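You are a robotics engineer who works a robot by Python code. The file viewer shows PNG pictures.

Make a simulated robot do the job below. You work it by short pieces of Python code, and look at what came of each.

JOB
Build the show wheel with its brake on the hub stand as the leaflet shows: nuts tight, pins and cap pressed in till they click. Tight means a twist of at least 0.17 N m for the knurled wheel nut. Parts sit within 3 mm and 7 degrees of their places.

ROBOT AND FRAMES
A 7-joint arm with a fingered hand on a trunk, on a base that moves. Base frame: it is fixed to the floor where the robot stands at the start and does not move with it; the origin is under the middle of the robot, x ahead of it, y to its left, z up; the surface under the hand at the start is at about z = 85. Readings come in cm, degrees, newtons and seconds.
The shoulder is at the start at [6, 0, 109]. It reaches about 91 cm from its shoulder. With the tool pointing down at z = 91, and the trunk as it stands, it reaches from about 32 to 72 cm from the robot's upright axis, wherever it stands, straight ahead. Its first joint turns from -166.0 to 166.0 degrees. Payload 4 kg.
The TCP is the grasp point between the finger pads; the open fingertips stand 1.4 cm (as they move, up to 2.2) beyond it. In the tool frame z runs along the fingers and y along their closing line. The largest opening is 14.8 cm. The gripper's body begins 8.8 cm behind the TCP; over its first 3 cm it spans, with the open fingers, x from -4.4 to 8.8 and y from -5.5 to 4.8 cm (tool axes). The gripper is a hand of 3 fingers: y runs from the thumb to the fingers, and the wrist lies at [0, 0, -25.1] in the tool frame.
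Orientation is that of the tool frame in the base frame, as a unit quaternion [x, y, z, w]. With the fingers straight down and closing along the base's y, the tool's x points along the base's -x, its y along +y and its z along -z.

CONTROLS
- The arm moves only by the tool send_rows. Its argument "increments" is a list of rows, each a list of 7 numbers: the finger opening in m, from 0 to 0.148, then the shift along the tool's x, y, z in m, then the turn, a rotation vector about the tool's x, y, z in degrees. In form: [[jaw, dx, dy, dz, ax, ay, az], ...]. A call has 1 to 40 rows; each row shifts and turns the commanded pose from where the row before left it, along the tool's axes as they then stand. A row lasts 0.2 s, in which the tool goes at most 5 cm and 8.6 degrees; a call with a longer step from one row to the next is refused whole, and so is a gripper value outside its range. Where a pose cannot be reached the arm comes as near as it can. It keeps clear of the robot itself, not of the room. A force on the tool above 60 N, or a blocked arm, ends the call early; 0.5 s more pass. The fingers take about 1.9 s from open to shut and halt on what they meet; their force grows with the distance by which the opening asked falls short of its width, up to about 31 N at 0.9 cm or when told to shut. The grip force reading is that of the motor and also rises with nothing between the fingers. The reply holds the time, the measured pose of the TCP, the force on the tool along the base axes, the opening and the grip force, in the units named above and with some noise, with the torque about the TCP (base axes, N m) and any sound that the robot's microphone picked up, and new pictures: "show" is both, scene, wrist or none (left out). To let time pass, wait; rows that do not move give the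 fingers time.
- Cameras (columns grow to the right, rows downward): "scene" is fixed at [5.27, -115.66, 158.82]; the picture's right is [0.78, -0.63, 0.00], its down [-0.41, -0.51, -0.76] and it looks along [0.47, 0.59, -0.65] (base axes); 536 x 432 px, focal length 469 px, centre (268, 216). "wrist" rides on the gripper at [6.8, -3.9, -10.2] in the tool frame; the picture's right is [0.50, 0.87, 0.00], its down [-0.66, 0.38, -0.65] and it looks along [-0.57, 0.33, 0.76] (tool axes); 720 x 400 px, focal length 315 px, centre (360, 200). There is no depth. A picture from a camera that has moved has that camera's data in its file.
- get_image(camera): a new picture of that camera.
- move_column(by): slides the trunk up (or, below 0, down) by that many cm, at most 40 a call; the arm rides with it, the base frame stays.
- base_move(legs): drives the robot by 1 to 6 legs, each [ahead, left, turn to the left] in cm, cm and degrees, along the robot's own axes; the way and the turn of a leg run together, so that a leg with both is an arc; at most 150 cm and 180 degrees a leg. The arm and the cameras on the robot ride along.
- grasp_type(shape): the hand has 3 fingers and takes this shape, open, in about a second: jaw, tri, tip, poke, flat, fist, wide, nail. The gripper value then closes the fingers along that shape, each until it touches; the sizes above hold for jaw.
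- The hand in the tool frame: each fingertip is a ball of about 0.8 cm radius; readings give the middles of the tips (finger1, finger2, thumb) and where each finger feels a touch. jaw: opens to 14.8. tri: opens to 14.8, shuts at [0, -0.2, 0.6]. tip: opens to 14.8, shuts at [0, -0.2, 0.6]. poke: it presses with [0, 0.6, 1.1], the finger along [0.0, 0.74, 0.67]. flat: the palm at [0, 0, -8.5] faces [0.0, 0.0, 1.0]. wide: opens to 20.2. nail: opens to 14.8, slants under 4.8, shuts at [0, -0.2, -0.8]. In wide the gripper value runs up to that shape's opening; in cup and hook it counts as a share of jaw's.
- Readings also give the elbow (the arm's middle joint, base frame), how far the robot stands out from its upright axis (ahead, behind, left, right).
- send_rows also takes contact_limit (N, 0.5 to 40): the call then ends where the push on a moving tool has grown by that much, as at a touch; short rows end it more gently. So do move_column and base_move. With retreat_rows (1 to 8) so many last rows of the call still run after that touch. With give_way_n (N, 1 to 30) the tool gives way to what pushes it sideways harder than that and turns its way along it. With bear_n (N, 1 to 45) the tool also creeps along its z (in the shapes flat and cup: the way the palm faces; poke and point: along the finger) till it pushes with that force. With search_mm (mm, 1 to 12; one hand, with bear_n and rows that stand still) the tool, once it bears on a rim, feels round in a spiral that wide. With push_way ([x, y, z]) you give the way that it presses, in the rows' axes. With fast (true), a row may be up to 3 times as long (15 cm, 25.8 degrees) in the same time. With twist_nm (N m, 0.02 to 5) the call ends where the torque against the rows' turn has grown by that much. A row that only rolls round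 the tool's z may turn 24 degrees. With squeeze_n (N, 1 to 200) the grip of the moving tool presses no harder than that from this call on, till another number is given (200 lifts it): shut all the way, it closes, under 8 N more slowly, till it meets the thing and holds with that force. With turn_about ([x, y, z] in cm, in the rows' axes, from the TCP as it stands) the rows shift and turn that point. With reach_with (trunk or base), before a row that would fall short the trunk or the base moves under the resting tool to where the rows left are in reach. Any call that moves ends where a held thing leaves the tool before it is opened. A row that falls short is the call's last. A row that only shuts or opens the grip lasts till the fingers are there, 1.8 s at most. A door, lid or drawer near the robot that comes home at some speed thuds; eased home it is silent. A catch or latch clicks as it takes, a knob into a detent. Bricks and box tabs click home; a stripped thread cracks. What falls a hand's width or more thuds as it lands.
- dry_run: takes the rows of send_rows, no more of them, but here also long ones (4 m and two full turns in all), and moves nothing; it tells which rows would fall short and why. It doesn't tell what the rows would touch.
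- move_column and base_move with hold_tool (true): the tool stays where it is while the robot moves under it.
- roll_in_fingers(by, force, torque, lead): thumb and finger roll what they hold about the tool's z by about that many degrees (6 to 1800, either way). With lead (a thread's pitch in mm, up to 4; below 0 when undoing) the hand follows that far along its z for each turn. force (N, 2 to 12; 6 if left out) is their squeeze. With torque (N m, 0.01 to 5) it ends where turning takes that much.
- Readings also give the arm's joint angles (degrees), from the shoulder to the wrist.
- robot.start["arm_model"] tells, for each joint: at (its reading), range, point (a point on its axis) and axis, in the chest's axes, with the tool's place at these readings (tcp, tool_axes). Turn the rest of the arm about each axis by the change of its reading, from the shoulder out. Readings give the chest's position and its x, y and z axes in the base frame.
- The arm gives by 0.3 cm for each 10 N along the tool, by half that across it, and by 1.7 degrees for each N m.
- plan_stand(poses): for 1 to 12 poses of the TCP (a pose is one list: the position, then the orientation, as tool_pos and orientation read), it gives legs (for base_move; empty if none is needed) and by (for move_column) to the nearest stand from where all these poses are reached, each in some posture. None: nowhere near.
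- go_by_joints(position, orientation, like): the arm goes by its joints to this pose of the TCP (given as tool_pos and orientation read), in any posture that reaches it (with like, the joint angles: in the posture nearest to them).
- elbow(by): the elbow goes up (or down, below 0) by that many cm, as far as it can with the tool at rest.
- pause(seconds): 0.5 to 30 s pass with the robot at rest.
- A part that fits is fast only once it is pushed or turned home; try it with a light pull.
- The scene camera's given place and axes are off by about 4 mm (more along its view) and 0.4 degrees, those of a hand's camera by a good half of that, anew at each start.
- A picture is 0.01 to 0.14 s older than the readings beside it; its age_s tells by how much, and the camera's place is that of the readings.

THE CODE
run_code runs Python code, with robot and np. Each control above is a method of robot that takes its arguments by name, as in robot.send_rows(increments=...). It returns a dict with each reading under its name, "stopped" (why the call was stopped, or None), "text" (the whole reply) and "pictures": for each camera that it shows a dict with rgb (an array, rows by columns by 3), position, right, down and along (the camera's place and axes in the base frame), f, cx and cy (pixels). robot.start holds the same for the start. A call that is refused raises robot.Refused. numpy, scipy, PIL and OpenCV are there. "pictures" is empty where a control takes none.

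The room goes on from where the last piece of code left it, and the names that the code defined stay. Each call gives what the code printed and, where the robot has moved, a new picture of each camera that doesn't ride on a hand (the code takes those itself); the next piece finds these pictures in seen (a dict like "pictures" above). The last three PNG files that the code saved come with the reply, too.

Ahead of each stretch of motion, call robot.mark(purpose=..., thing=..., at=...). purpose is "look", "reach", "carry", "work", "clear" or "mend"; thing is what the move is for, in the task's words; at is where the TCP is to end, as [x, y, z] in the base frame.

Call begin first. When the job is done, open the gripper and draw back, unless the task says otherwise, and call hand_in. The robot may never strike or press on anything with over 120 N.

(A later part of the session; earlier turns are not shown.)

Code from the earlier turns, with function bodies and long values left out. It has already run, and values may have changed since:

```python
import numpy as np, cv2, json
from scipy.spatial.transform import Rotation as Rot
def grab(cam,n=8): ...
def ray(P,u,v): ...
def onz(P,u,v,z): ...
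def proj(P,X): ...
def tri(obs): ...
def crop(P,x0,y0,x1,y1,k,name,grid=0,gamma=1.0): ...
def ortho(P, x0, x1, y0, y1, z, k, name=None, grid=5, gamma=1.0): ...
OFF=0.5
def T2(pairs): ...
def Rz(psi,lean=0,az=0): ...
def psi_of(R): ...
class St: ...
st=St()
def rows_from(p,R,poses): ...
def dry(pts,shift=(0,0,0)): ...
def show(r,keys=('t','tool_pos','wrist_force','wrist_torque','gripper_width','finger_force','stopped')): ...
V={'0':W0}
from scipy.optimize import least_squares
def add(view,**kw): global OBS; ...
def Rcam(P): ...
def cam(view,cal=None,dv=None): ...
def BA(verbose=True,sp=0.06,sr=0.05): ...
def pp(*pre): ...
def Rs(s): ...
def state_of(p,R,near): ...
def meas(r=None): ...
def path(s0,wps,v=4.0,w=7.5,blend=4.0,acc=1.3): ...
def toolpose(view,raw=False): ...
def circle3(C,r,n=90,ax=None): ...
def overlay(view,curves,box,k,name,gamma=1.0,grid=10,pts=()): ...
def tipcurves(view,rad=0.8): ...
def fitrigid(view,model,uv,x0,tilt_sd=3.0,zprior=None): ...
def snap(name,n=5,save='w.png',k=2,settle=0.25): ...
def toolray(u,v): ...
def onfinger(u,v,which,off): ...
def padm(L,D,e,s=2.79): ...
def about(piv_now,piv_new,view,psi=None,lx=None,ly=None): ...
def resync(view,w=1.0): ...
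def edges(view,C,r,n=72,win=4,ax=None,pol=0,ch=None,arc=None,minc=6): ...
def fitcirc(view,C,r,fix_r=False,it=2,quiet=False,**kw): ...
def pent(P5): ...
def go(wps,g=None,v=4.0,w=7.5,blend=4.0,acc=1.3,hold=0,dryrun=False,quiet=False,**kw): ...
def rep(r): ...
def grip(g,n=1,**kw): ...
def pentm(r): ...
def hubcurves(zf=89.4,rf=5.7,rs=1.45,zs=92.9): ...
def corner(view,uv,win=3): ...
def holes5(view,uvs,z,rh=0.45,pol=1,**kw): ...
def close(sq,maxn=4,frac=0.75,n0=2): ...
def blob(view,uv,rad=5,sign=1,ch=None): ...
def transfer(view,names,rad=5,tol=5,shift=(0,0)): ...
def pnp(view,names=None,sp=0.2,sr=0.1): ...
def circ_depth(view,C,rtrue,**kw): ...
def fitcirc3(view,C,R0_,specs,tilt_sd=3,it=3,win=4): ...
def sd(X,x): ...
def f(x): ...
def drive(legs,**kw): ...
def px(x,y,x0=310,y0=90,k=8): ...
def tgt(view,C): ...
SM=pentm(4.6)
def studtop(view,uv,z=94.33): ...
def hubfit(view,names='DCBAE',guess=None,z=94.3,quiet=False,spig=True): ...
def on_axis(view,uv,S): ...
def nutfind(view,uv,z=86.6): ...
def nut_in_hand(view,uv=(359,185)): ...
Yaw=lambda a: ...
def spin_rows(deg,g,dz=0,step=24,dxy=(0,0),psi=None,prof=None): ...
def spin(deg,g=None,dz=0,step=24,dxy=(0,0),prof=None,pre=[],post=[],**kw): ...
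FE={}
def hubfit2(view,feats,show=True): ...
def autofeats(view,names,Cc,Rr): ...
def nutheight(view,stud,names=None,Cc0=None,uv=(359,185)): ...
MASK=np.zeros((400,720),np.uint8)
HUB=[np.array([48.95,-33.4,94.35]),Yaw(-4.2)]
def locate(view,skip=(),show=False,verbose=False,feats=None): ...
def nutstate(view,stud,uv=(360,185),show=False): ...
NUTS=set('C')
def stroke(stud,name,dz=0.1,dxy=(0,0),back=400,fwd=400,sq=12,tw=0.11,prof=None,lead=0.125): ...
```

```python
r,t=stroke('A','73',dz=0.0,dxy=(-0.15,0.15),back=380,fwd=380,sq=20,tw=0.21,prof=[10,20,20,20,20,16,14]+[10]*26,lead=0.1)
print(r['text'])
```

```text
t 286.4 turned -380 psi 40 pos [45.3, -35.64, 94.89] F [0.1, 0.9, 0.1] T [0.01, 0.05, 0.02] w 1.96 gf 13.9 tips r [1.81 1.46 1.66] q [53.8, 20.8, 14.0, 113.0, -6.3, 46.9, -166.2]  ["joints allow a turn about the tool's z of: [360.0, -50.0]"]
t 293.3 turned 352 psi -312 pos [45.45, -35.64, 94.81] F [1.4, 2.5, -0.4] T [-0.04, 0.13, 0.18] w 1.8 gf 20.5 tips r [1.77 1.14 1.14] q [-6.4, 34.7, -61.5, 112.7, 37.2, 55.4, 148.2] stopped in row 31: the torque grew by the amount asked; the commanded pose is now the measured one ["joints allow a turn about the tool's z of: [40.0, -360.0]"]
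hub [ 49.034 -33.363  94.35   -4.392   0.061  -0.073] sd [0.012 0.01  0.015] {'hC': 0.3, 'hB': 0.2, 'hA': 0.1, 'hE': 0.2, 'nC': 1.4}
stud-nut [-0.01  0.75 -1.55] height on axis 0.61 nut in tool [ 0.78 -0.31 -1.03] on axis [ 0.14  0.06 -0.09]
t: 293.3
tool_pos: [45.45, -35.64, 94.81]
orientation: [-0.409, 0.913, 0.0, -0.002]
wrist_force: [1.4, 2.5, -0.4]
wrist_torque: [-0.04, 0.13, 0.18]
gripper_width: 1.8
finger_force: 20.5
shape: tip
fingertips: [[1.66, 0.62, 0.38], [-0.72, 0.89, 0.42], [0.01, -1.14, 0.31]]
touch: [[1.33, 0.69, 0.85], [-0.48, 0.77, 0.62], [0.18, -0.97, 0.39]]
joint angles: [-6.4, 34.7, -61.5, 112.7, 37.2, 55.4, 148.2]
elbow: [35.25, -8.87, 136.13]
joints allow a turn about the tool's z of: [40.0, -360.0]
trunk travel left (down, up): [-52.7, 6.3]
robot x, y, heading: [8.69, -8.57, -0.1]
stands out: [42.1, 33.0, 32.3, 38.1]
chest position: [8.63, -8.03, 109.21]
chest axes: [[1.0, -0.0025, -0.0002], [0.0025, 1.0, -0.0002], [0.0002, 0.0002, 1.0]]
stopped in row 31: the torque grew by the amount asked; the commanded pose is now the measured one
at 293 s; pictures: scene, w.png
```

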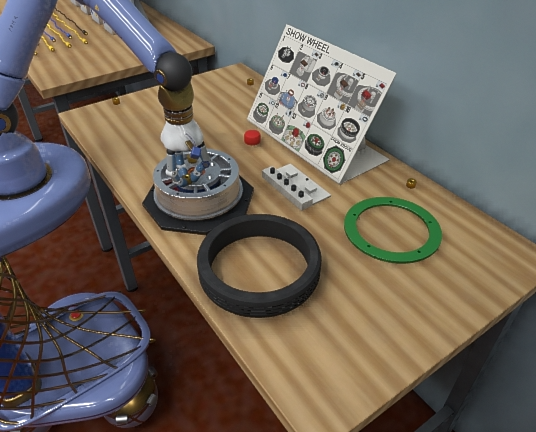

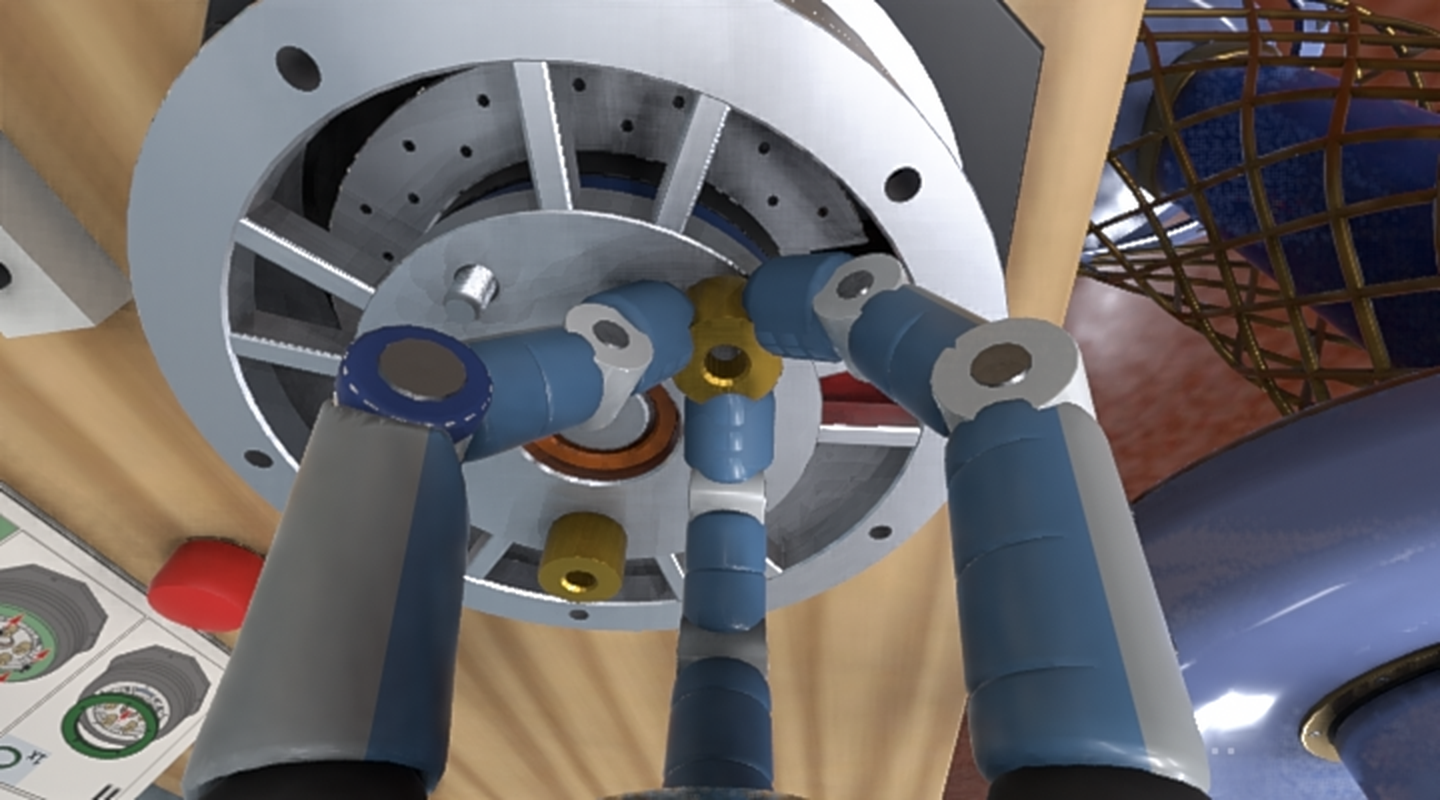

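```python
r=spin(-120,g=2.9,dz=0.0,dxy=(-0.08,-0.05),pre=[2.9],post=[0,0],squeeze_n=28)
snap('74',save=None); nutstate('74','A')
r=spin(120,g=0,dz=0.0,step=7,twist_nm=0.22)
print(r['text']); snap('75'); nutstate('75','A')
```

```text
t 297.4 turned -120 psi -192 pos [45.39, -35.69, 94.89] F [0.5, -0.9, 0.2] T [-0.12, 0.03, 0.02] w 1.62 gf 27.4 tips r [1.27 1.47 1.14] q [13.6, 23.5, -33.8, 113.2, 17.1, 47.9, 45.1]  ["joints allow a turn about the tool's z of: [160.0, -280.0]"]
hub [ 48.86  -33.371  94.22   -4.644  -0.042   0.038] sd [0.039 0.042 0.085] {'hE': 0.3, 'sE': 0.2}
stud-nut [ 0.08  0.13 -0.51] height on axis 0.65 nut in tool [-0.25  0.25  0.05] on axis [-0.15  0.19 -0.09]
t 299.4 turned 29 psi -220 pos [45.22, -35.75, 94.93] F [3.0, -4.3, -0.1] T [-0.08, 0.1, 0.07] w 1.54 gf 27.9 tips r [1.26 1.69 1.14] q [8.6, 24.8, -40.0, 113.3, 21.0, 48.4, 70.0] stopped in row 6: the torque grew by the amount asked; the commanded pose is now the measured one ["joints allow a turn about the tool's z of: [140.0, -310.0]"]
t: 299.4
tool_pos: [45.22, -35.75, 94.93]
orientation: [0.939, -0.344, 0.004, 0.003]
wrist_force: [3.0, -4.3, -0.1]
wrist_torque: [-0.08, 0.1, 0.07]
gripper_width: 1.54
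finger_force: 27.9
shape: tip
fingertips: [[1.25, 0.18, 0.45], [-1.21, 1.18, 0.52], [0.01, -1.14, 0.31]]
touch: [[1.07, 0.34, 0.9], [-1.0, 1.02, 0.82], [-0.1, -0.99, 0.36]]
joint angles: [8.6, 24.8, -40.0, 113.3, 21.0, 48.4, 70.0]
elbow: [30.88, -12.89, 138.81]
joints allow a turn about the tool's z of: [140.0, -310.0]
trunk travel left (down, up): [-52.7, 6.3]
robot x, y, heading: [8.71, -8.58, -0.1]
stands out: [47.5, 33.0, 32.3, 33.1]
chest position: [8.67, -8.1, 109.21]
chest axes: [[1.0, -0.0025, -0.0004], [0.0025, 1.0, 0.0003], [0.0004, -0.0003, 1.0]]
stopped in row 6: the torque grew by the amount asked; the commanded pose is now the measured one
hub [ 48.852 -33.394  94.291  -3.945   0.211   0.075] sd [0.014 0.013 0.023] {'hA': 0.8, 'nC': 0.4, 'sE': 0.8}
stud-nut [-0.11  0.06 -0.69] height on axis 0.54 nut in tool [-0.14  0.22 -0.12] on axis [-0.24  0.29  0.03]
at 299 s; pictures: scene, w.png
```

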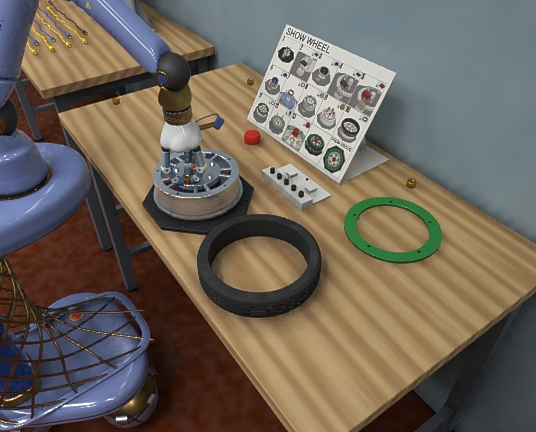

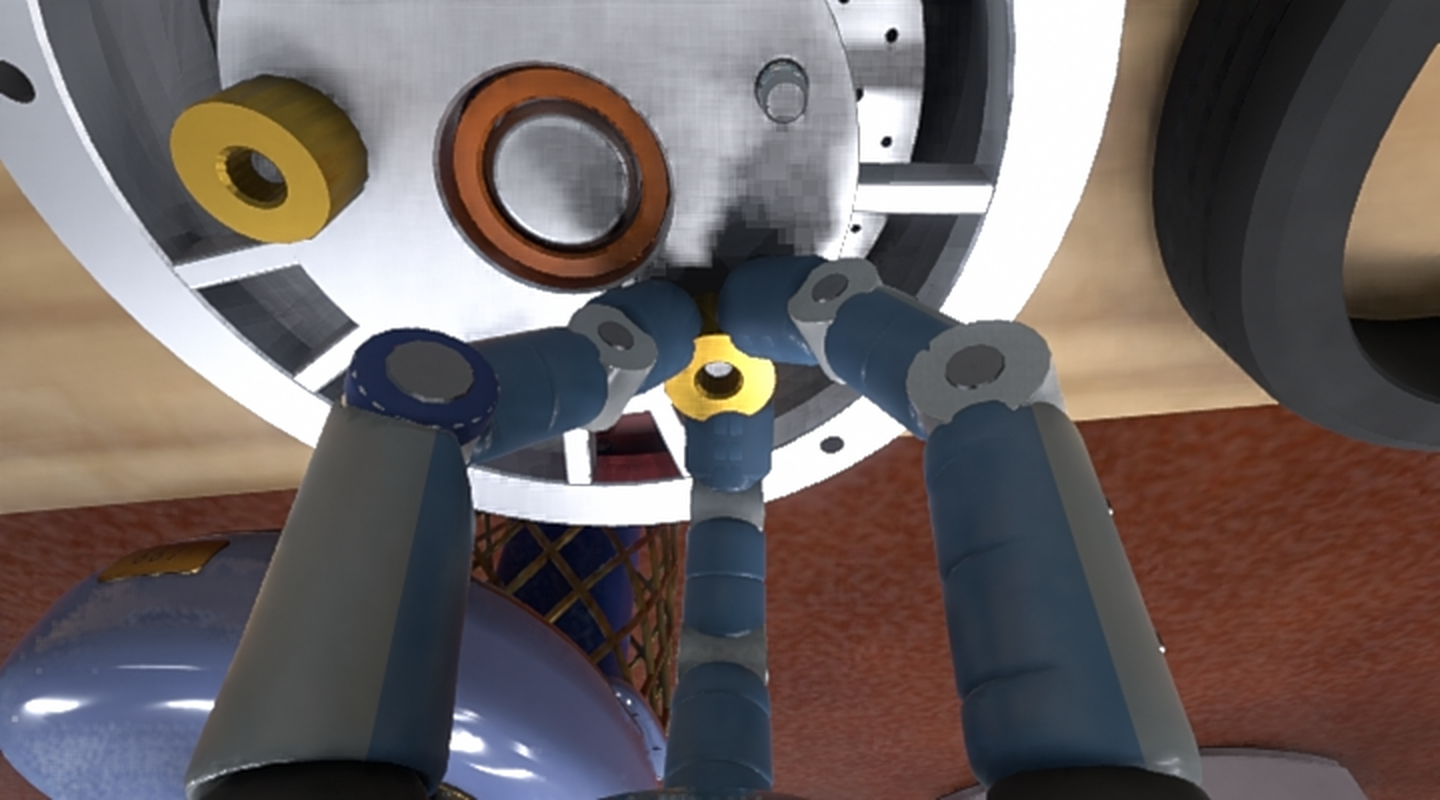

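```python
st.s[:3]=r['tool_pos']
r=grip(3.3,n=1)
r=spin(-90,g=3.3,dz=0.08,dxy=(0.05,-0.05))
snap('76',save=None); nutstate('76','A'); crop(V['76'],290,110,430,230,7,'c.png',grid=10)
```

```text
t 301.0 cmd [  45.22  -35.75   94.93 -220.24    0.      0.  ] err [-0.05  0.04  0.03  0.    0.31 -0.48] F [1.29, -1.67, -0.18] T [-0.01, -0.02, 0.02] w 3.29 gf 0.0 q [8.7, 24.9, -40.0, 113.3, 21.0, 48.5, 70.0] chest [8.62, -8.05, 109.21]
   tips [[2.26, 1.23, 0.55], [-2.06, 1.34, 0.58], [0.01, -2.43, 0.6]] r [2.57 2.46 2.43]
t 302.6 turned -90 psi -130 pos [45.35, -35.44, 94.84] F [-0.6, 0.8, 5.9] T [0.12, 0.06, 0.07] w 3.26 gf 0.0 tips r [2.47 2.46 2.43] q [24.9, 21.2, -19.8, 113.2, 9.7, 46.8, -10.3]  ["joints allow a turn about the tool's z of: [230.0, -220.0]"]
no features
hub [ 48.722 -33.191  94.624  -4.637  -0.077  -0.611] sd [0.08  0.092 0.156] {'hD': 0.6, 'sD': 0.5}
stud-nut [-0.46  1.1   1.14] height on axis 0.13 nut in tool [-0.99  0.72  1.53] on axis [-0.12  0.22  0.25]
at 303 s; pictures: scene, c.png
```

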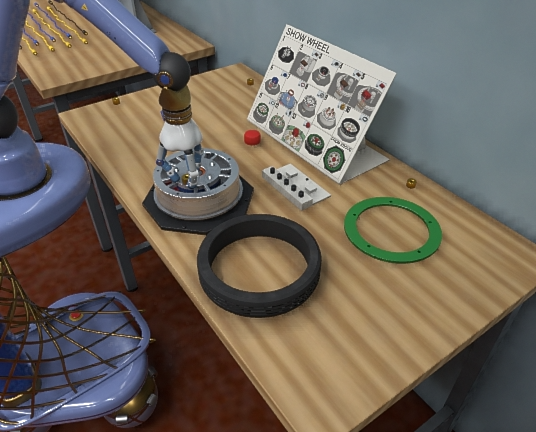

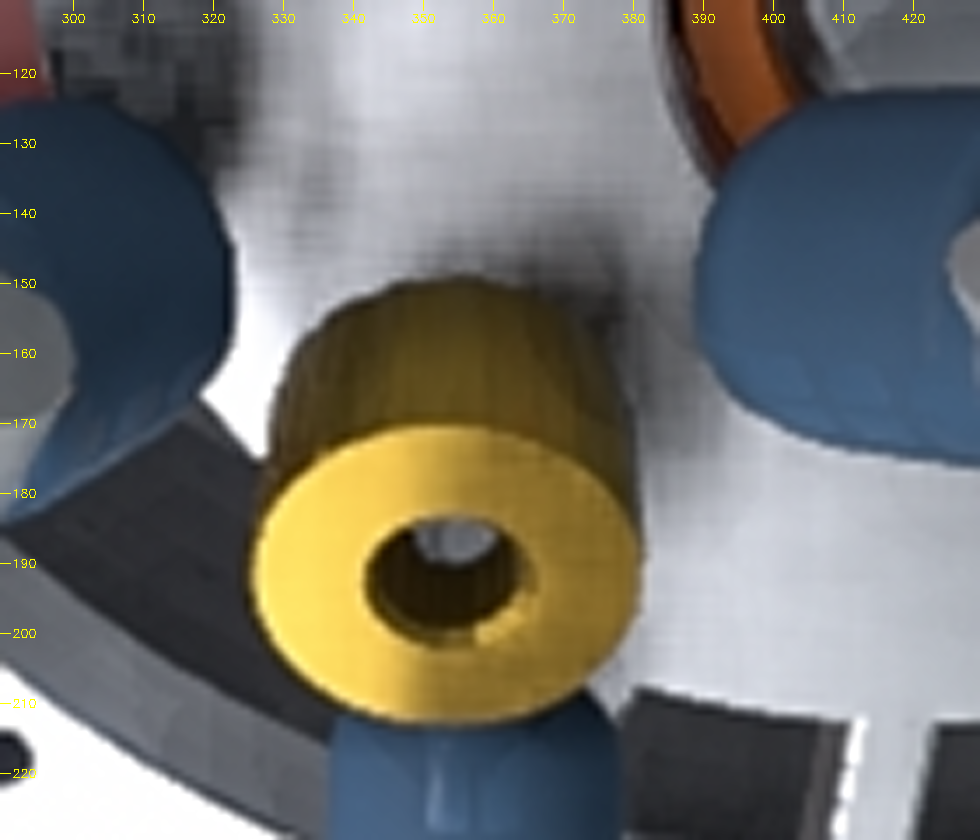

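```python
Cn=nut_in_hand('76',(354,192)); p,R=toolpose('76'); d=Cn-R.apply([-0.08,0.15,0])-p; print(d)
r=go([[st.s[0]+d[0],st.s[1]+d[1],st.s[2]+0.2]],g=3.0,v=0.3,acc=0.3)
r=grip(0,n=2,squeeze_n=19)
snap('77',save=None); nut_in_hand('77')
r=spin(100,g=0,dz=0.0,step=6,twist_nm=0.21)
print(r['text']); snap('78'); nut_in_hand('78')
```

```text
nut in tool [-0.411  0.115 -0.083]
[-0.24  -0.23   0.084]
t 303.4 cmd [  45.03  -36.03   95.05 -130.24    0.      0.  ] err [ 0.15  0.18 -0.01  0.19  0.35 -0.21] F [0.2, -0.3, -0.3] T [0.01, -0.01, -0.04] w 2.92 gf 0.0 q [25.3, 21.2, -20.0, 113.1, 9.8, 46.9, -10.8] chest [8.62, -8.06, 109.21]
t 304.5 cmd [  45.03  -36.03   95.05 -130.24    0.      0.  ] err [ 0.15  0.21 -0.06  0.14  0.25 -0.26] F [-0.13, 0.06, 0.02] T [-0.01, 0.0, 0.01] w 1.69 gf 13.6 q [25.3, 21.2, -20.0, 113.2, 9.8, 46.8, -10.8] chest [8.62, -8.06, 109.21]
    {'touch': [[1.04, 0.69, 0.61], [-0.96, 0.48, 0.64], [-0.01, -1.11, 0.41]]}
   tips [[1.38, 0.76, 0.62], [-1.31, 0.69, 0.66], [0.0, -1.64, 0.53]] r [1.58 1.48 1.64]
nut in tool [-0.011  0.061  0.004]
t 306.4 turned 28 psi -158 pos [45.03, -35.82, 94.93] F [1.2, -2.5, 0.0] T [-0.02, -0.03, 0.31] w 1.68 gf 18.4 tips r [1.62 1.36 1.49] q [20.7, 21.9, -25.6, 113.4, 12.9, 47.0, 14.3] stopped in row 6: the torque grew by the amount asked; the commanded pose is now the measured one ["joints allow a turn about the tool's z of: [200.0, -250.0]"]
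t: 306.4
tool_pos: [45.03, -35.82, 94.93]
orientation: [0.981, 0.192, 0.003, 0.002]
wrist_force: [1.2, -2.5, 0.0]
wrist_torque: [-0.02, -0.03, 0.31]
gripper_width: 1.68
finger_force: 18.4
shape: tip
fingertips: [[1.22, 1.06, 0.59], [-0.91, 1.01, 0.46], [-0.03, -1.49, 0.48]]
touch: [[0.8, 0.68, 0.64], [-0.59, 0.69, 0.48], [0.1, -1.17, 0.43]]
joint angles: [20.7, 21.9, -25.6, 113.4, 12.9, 47.0, 14.3]
elbow: [28.26, -15.08, 139.37]
joints allow a turn about the tool's z of: [200.0, -250.0]
trunk travel left (down, up): [-52.7, 6.3]
robot x, y, heading: [8.69, -8.57, -0.1]
stands out: [43.8, 33.0, 32.3, 33.3]
chest position: [8.63, -8.07, 109.22]
chest axes: [[1.0, -0.0025, -0.0002], [0.0025, 1.0, 0.0001], [0.0002, -0.0001, 1.0]]
stopped in row 6: the torque grew by the amount asked; the commanded pose is now the measured one
nut in tool [ 0.033  0.002 -0.111]
at 306 s; pictures: scene, w.png
```

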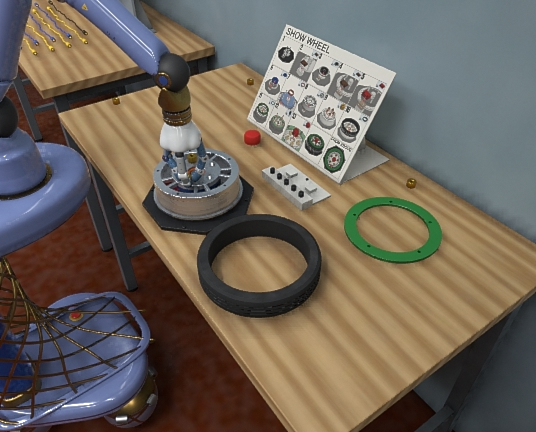

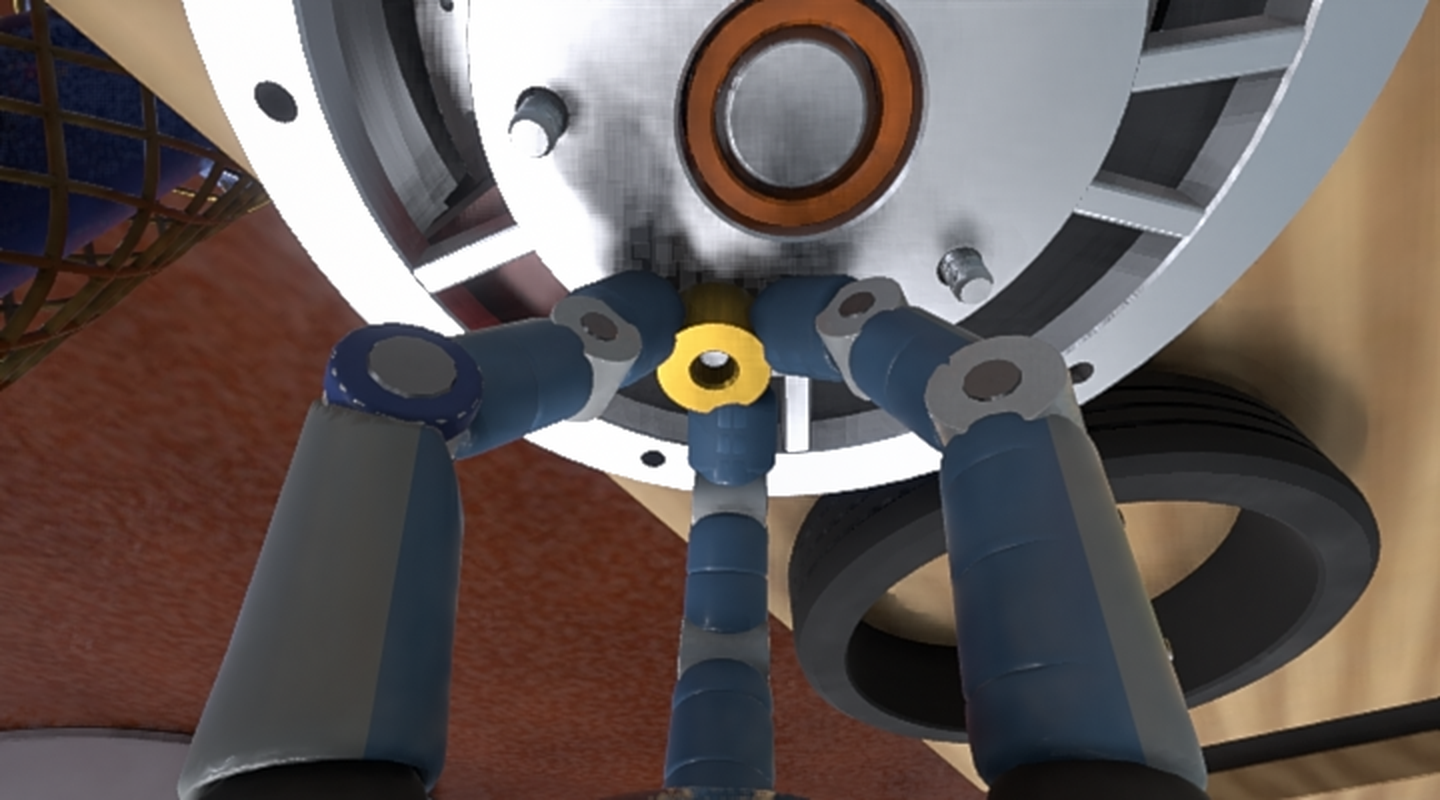

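```python
NUTS=set('CA'); st.s[:3]=r['tool_pos']
print(onz(cam('65'),484,291,86.6),onz(cam('67'),313,387,86.0),onz(cam('67'),48,352,86.0))
robot.mark(purpose='clear',thing='wheel nut 2',at=[45,-35.8,99])
r=robot.send_rows(increments=[[0.032,0,0,0,0,0,0],[0.034,0,0,-0.006,0,0,0]]); st.last=r; st.g=3.4; st.s[2]+=0.6
robot.mark(purpose='reach',thing='wheel nut 3',at=[54.6,26.0,86.7])
go([[None,None,99.5],[50,-2,99.5,-85],[54.5,26.0,94,-25],[None,None,90.3]],g=3.6,v=4.6,w=8.2,blend=[2.5,8,2.5])
snap('79')
```

```text
[54.736 26.253 86.6  ] [54.833 26.207 86.   ] [97.579  9.675 86.   ]
t 312.8 cmd [ 54.5  26.   90.3 -25.    0.    0. ] err [ 0.5   0.13 -0.23 -0.54  0.4  -0.32] F [0.2, 0.0, 0.3] T [0.01, -0.01, 0.04] w 3.51 gf 0.0 q [-30.3, 42.4, 15.5, 85.9, -13.6, 53.4, -14.5] chest [8.62, -8.04, 109.21]
at 313 s; pictures: scene, w.png
```

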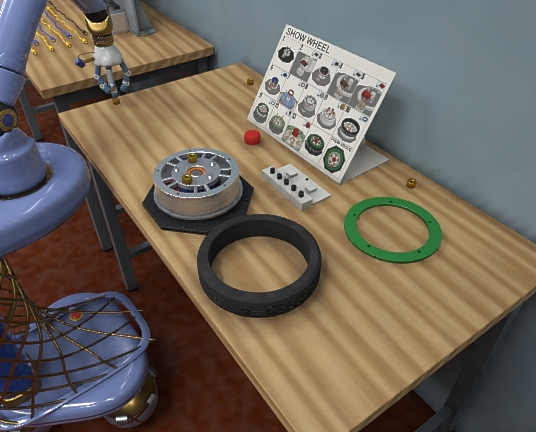

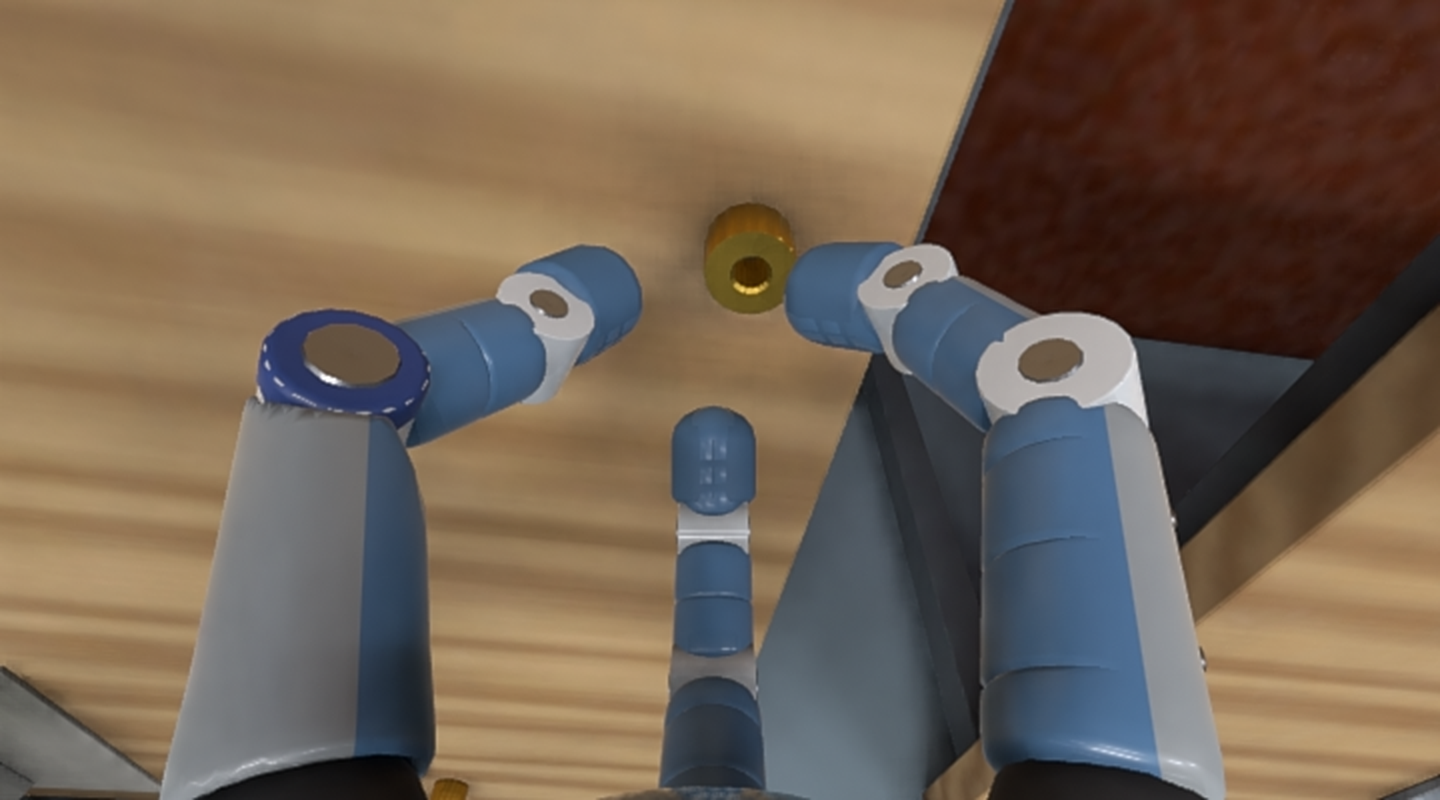

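```python
C=nutfind('79',(375.5,136.5))
def fold():
    m=meas(st.last); st.s[3:]=m[3:]; st.s[:3]=m[:3]
fold(); print(st.s)
T=tgt('79',C); print(T, toolpose('79')[0])
go([[T[0]-0.05,T[1],T[2]+1.9,-25,0,0],[T[0]-0.05,T[1],T[2]+0.17]],v=2.0,acc=1.0,blend=0.8)
r=close(12,frac=0.6)
snap('80'); nut_in_hand('80')
```

```text
nut [54.952 26.929 86.32 ] [54.924 26.916 86.359] on plane [54.791 26.902 86.6  ]
[ 55.     26.13   90.07  -25.542   0.396  -0.325]
[54.758 26.906 86.309] [55.016 26.037 90.1  ]
t 313.8 cmd [ 54.71  26.91  86.48 -25.     0.     0.  ] err [-0.11 -0.27  0.   -0.07  0.11 -0.02] F [1.1, 0.0, 2.8] T [0.02, -0.06, -0.02] w 3.54 gf 0.1 q [-31.2, 46.0, 15.0, 86.7, -14.3, 49.1, -13.8] chest [8.61, -8.04, 109.22]
    {'touch': [None, [-2.18, 1.28, 1.55], None]}
t 315.3 cmd [ 54.71  26.91  86.48 -25.     0.     0.  ] err [-0.13 -0.26 -0.04 -0.18  0.    0.  ] F [0.5, -0.21, 2.1] T [0.03, -0.01, -0.05] w 1.84 gf 11.8 q [-31.2, 46.0, 15.0, 86.7, -14.3, 49.1, -13.8] chest [8.62, -8.04, 109.21]
    {'touch': [[1.22, 0.64, 0.55], [-1.13, 0.72, 0.61], [0.0, -0.76, 0.47]]}
   tips [[1.7, 0.94, 0.64], [-1.65, 0.82, 0.63], [-0.04, -1.35, 0.49]] r [1.94 1.84 1.35]
nut in tool [-0.089  0.419 -0.024]
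at 315 s; pictures: scene, w.png
```

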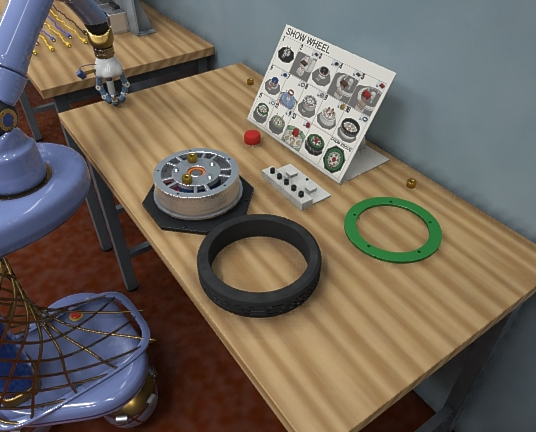

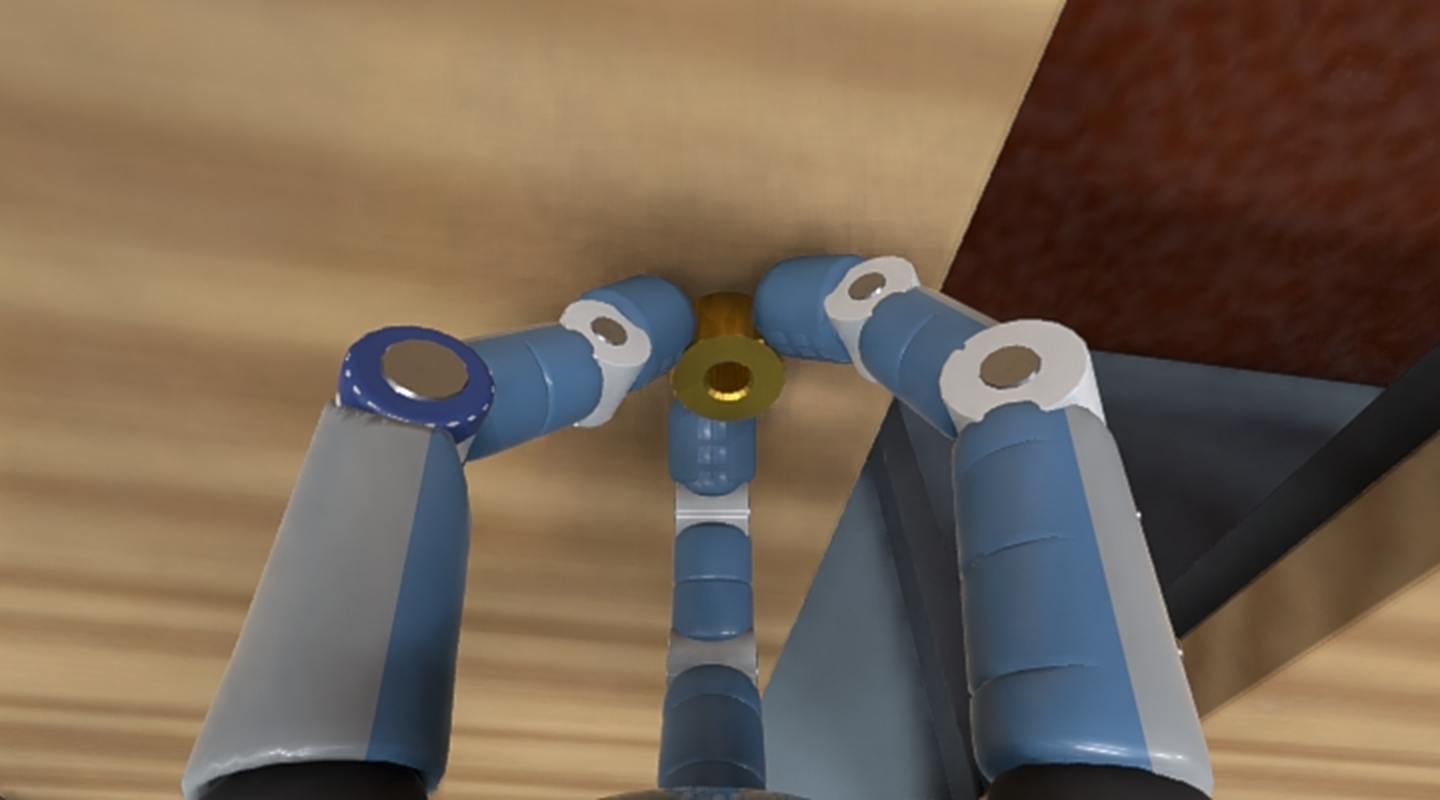

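```python
AX=np.array([-0.09,0.04,0])
off=Rz(85).apply([-0.09,0.42,0]); print(off)
S_=Yaw(-4.2).apply(SM)+[48.95,-33.4,94.3]
robot.mark(purpose='carry',thing='wheel nut 3',at=[S_[0,0],S_[0,1],95.3])
wp=[[None,None,99.3],[53,-8,99.6,35],[S_[0,0]-off[0]+0.05,S_[0,1]-off[1]+0.1,98.4,85]]
go(wp,v=4.6,w=8.2,blend=[6,8],dryrun=True)
go(wp,v=4.6,w=8.2,blend=[6,8])
print(st.last["joints allow a turn about the tool's z of"])
snap('81'); S,Cn,X=nutstate('81','x' if 0 else 'D',uv=(364,189),show=True)
```

```text
[-0.411  0.126  0.   ]
19 every row is in reach
fingertips at the last pose, as now bent (base frame): [[53.0, -35.6, 97.7], [53.3, -32.3, 97.7], [55.3, -34.1, 97.8]]
t 319.6 cmd [ 54.   -33.76  98.4   85.     0.     0.  ] err [ 0.02 -0.29 -0.09  0.22  0.24 -0.09] F [0.7, 0.5, -0.9] T [0.0, -0.01, 0.02] w 1.73 gf 11.8 q [80.3, 47.5, 72.0, 97.1, -47.6, 71.7, -172.6] chest [8.62, -8.04, 109.17]
    {'touch': [[1.19, 0.8, 0.5], [-0.98, 0.9, 0.62], [0.04, -0.7, 0.46]]}
[360.0, -10.0]
hub [ 48.952 -33.306  94.171  -4.142   0.035   0.144] sd [0.017 0.015 0.029] {'hD': 0.1, 'hA': 0.3, 'sB': 1.2, 'sE': 0.3}
stud-nut [ 0.06  0.3  -3.94] height on axis 3.65 nut in tool [-0.11  0.52  0.06] on axis [-0.32  0.65  0.35]
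at 320 s; pictures: scene, w.png, c.png
```

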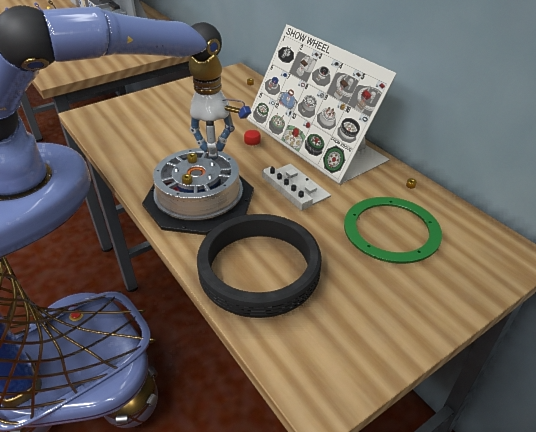

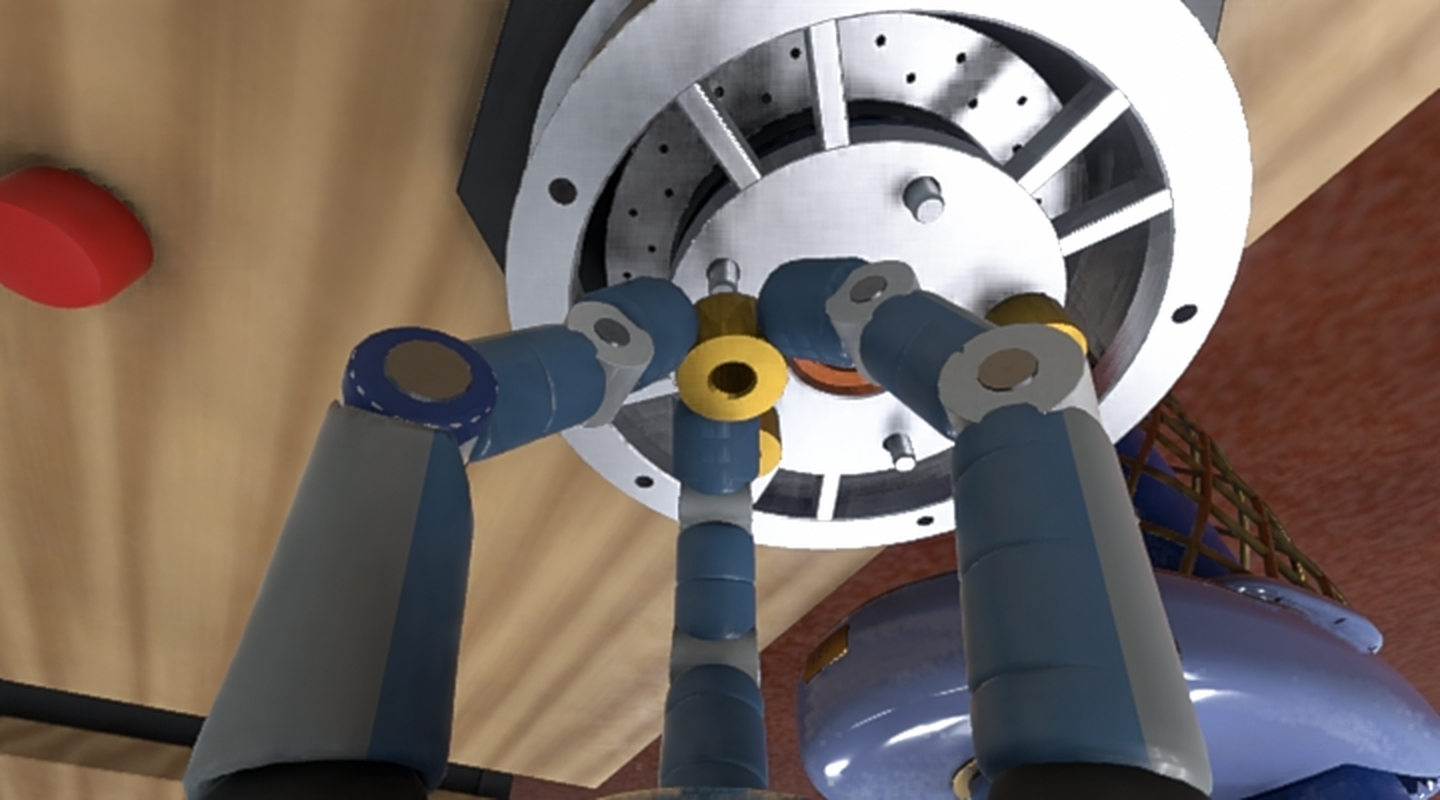

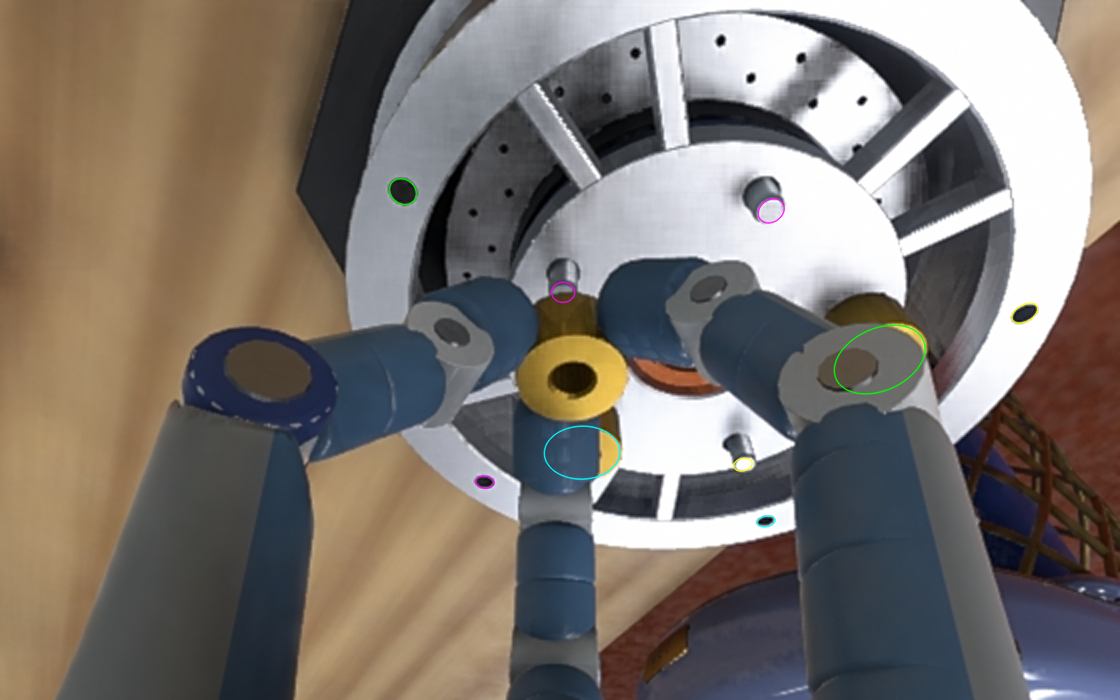

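```python
d=S-Cn; x,y,z=st.s[0]+d[0],st.s[1]+d[1],st.s[2]+d[2]
go([[x,y,z+2.6],[x,y,z+1.95]],v=1.2,acc=0.7,blend=0.5)
snap('82',save=None); S,Cn,X=nutstate('82','D',uv=(366,189),show=True)
```

```text
t 320.7 cmd [ 54.06 -33.47  96.41  85.     0.     0.  ] err [ 0.06 -0.27 -0.02  0.22  0.16 -0.01] F [-0.5, 0.2, 0.0] T [-0.01, 0.01, 0.01] w 1.72 gf 11.9 q [79.2, 48.6, 70.2, 98.7, -49.0, 69.3, -171.1] chest [8.61, -8.07, 109.18]
    {'touch': [[1.16, 0.73, 0.54], [-0.99, 0.88, 0.53], [0.1, -0.61, 0.49]]}
hub [ 48.941 -33.402  94.372  -4.231   0.11    0.194] sd [0.016 0.014 0.024] {'hD': 0.2, 'hA': 0.3, 'sB': 1.5, 'sE': 0.2}
stud-nut [-0.06  0.01 -2.02] height on axis 1.98 nut in tool [-0.09  0.51  0.02] on axis [-0.12  0.53  0.06]
at 321 s; pictures: scene, c.png
```

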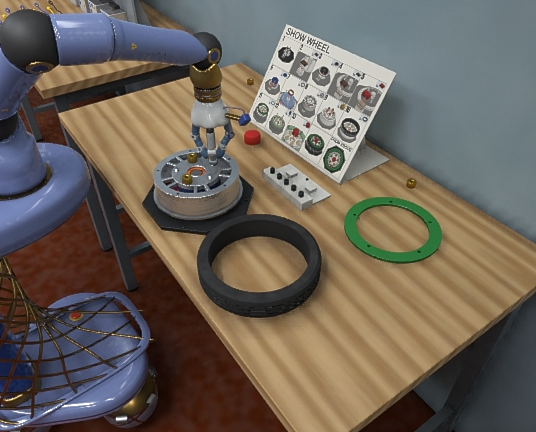

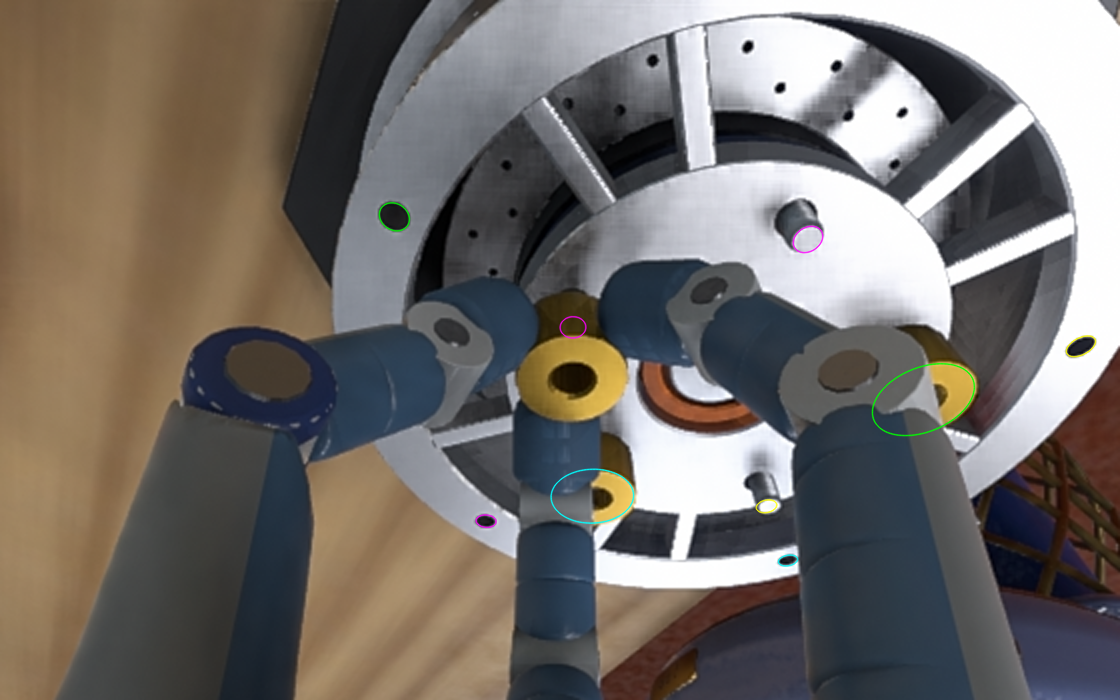

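```python
def first_stroke(deg,c,**kw):
    rows,deg=spin_rows(deg,0,0); c=np.r_[c[:2],0]
    for q in rows:
        t=c-Yaw(q[6]).apply(c); q[1]=t[0]/100; q[2]=t[1]/100
    j0=st.last['joint angles'][6]; r=robot.send_rows(increments=rows,**kw); st.last=r
    dj=r['joint angles'][6]-j0; d=st.s[3]-psi_of(Rot.from_quat(r['orientation'])); done=d+360*round((dj+50-d)/360)
    st.s[3]-=done if r['stopped'] else deg; st.s[:3]=r['tool_pos']
    print('t',r['t'],'turned %.0f'%done,r['tool_pos'],'F',r['wrist_force'],'T',r['wrist_torque'],'tips r',np.round([np.hypot(t[0],t[1]) for t in r['fingertips']],2),r['joint angles'],r['stopped'],r.get("joints allow a turn about the tool's z of"),[l for l in r['text'].split('\n') if 'short' in l]); return r
d=S-Cn
r=go([[st.s[0]+d[0],st.s[1]+d[1],st.s[2]+d[2]+1.1]],v=0.3,acc=0.3,contact_limit=6)
snap('83',save=None); S,Cn,X=nutstate('83','D',uv=(366,189))
p,R=toolpose('83'); c=R.inv().apply(Cn-p)-AX; print(c)
if not r['stopped'] and Cn[2]-S[2]<1.35:
    robot.mark(purpose='work',thing='wheel nut 3',at=[S[0],S[1],95.0])
    r=first_stroke(425,c,bear_n=3,twist_nm=0.12)
    snap('84'); S,Cn,X=nutstate('84','D',uv=(366,189))
```

```text
t 321.9 cmd [ 54.   -33.45  95.48  85.     0.     0.  ] err [-0.   -0.24 -0.08  0.22  0.16 -0.01] F [-0.4, 2.0, 0.2] T [0.02, 0.06, -0.02] w 1.84 gf 11.9 q [79.1, 49.1, 69.4, 99.5, -49.6, 68.1, -170.7] chest [8.62, -8.03, 109.18]
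    {'touch': [[1.22, 0.67, 0.55], [-1.0, 0.87, 0.63], [0.12, -0.69, 0.39]]}
hub [ 48.833 -33.413  94.306  -4.282  -0.022   0.032] sd [0.016 0.019 0.023] {'hD': 0.0, 'hC': 0.0, 'hA': 0.0}
stud-nut [ 0.02 -0.03 -1.15] height on axis 1.19 nut in tool [-0.05  0.45 -0.11] on axis [-0.03  0.44 -0.15]
[ 0.036  0.413 -0.107]
t 326.1 turned 425 [53.89, -33.84, 95.38] F [0.5, 7.9, -6.9] T [0.06, -0.02, 0.02] tips r [1.64 1.37 1.28] [-15.8, 57.3, -78.7, 99.4, 58.7, 75.5, 173.8] None [0.0, -360.0] []
hub [ 49.081 -33.308  94.315  -4.16   -0.089  -0.255] sd [0.012 0.02  0.057] {'hB': 0.6, 'sB': 2.6, 'sE': 0.3}
stud-nut [ 0.03 -0.02 -0.87] height on axis 0.86 nut in tool [0.1  0.36 0.12] on axis [0.09 0.36 0.13]
at 326 s; pictures: scene, w.png
```

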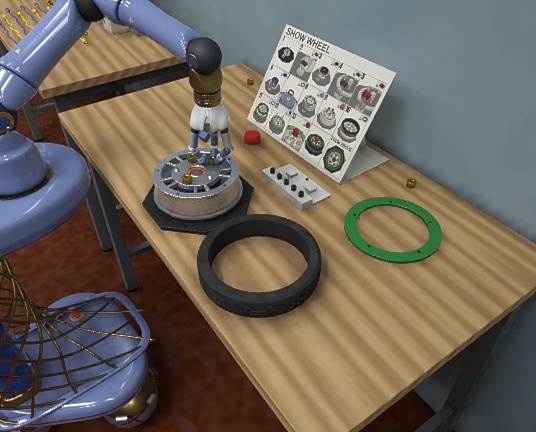

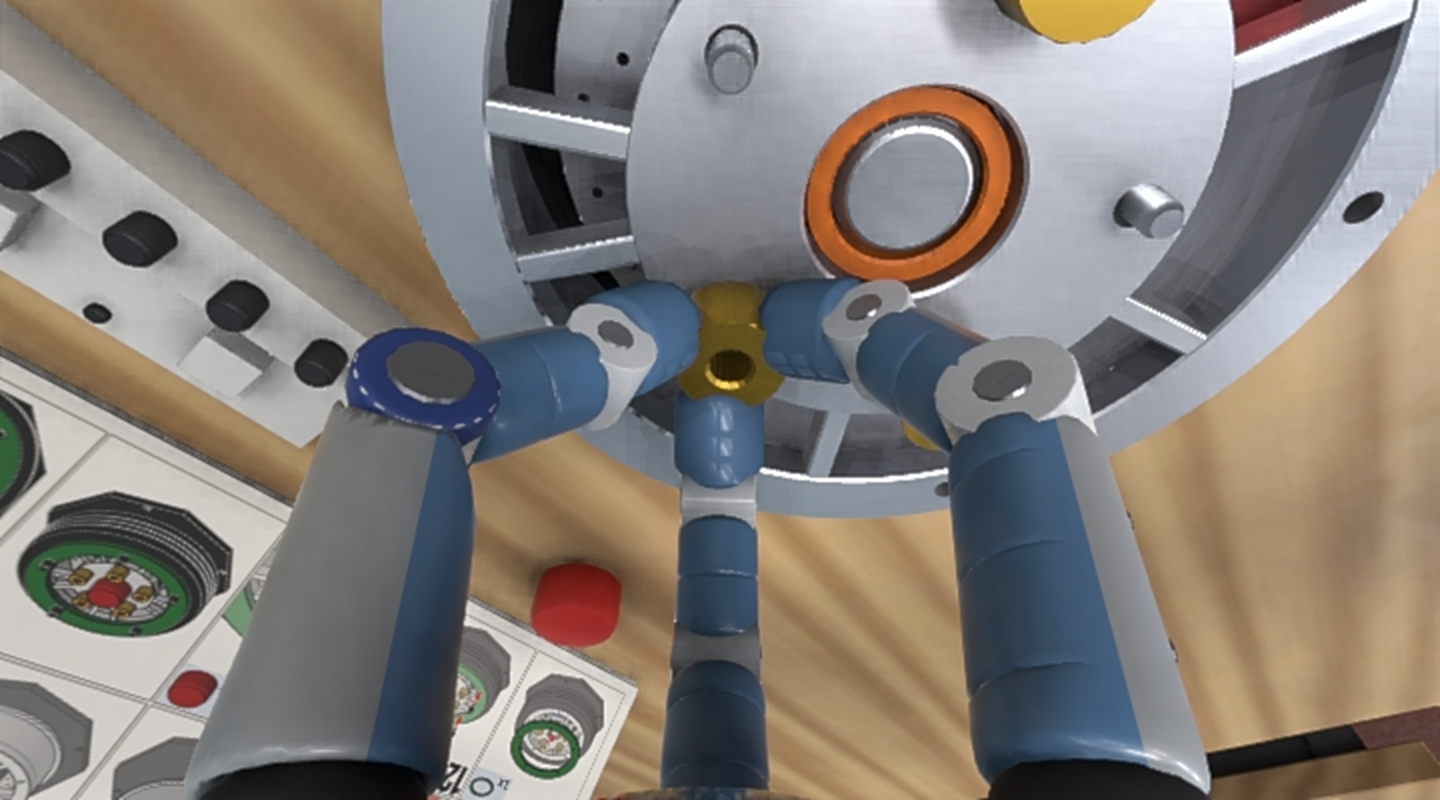

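```python
def recentre(name,uv=(360,185),ztool=0.1):
    snap(name,save=None); p,R=toolpose(name); P=cam(name)
    im=P['f32']; m=((im[...,0]-im[...,2])>0.35*im[...,0])&(im[...,1]>0.55*im[...,0]); 
    Cn=nut_in_hand(name,uv); d=Cn-R.apply(AX+[0,0,ztool])-p; print('shift',np.round(d,2)); return d
r=grip(2.9,n=1)
d=recentre('85',(366,183)); crop(V['85'],290,110,430,230,7,'c.png',grid=10); nutstate('85','D',uv=(366,183))
```

```text
t 328.2 cmd [  53.89  -33.84   95.38 -340.      0.      0.  ] err [ 0.02  0.03 -0.03 -0.55  0.32  0.17] F [-0.25, 1.69, -0.61] T [-0.02, 0.0, 0.03] w 2.86 gf 0.0 q [-16.3, 58.3, -79.7, 99.6, 59.8, 76.3, 173.6] chest [8.64, -8.0, 109.25]
   tips [[1.94, 1.14, 0.59], [-1.83, 1.12, 0.5], [0.05, -2.28, 0.55]] r [2.25 2.15 2.28]
nut in tool [0.171 0.311 0.023]
shift [-0.34  0.17  0.07]
hub [ 49.046 -33.41   94.374  -4.137  -0.083  -0.244] sd [0.012 0.019 0.057] {'hB': 0.6, 'sB': 2.6, 'sE': 0.3}
stud-nut [ 0.06  0.03 -1.  ] height on axis 0.92 nut in tool [0.17 0.31 0.02] on axis [0.12 0.34 0.1 ]
at 328 s; pictures: scene, c.png
```

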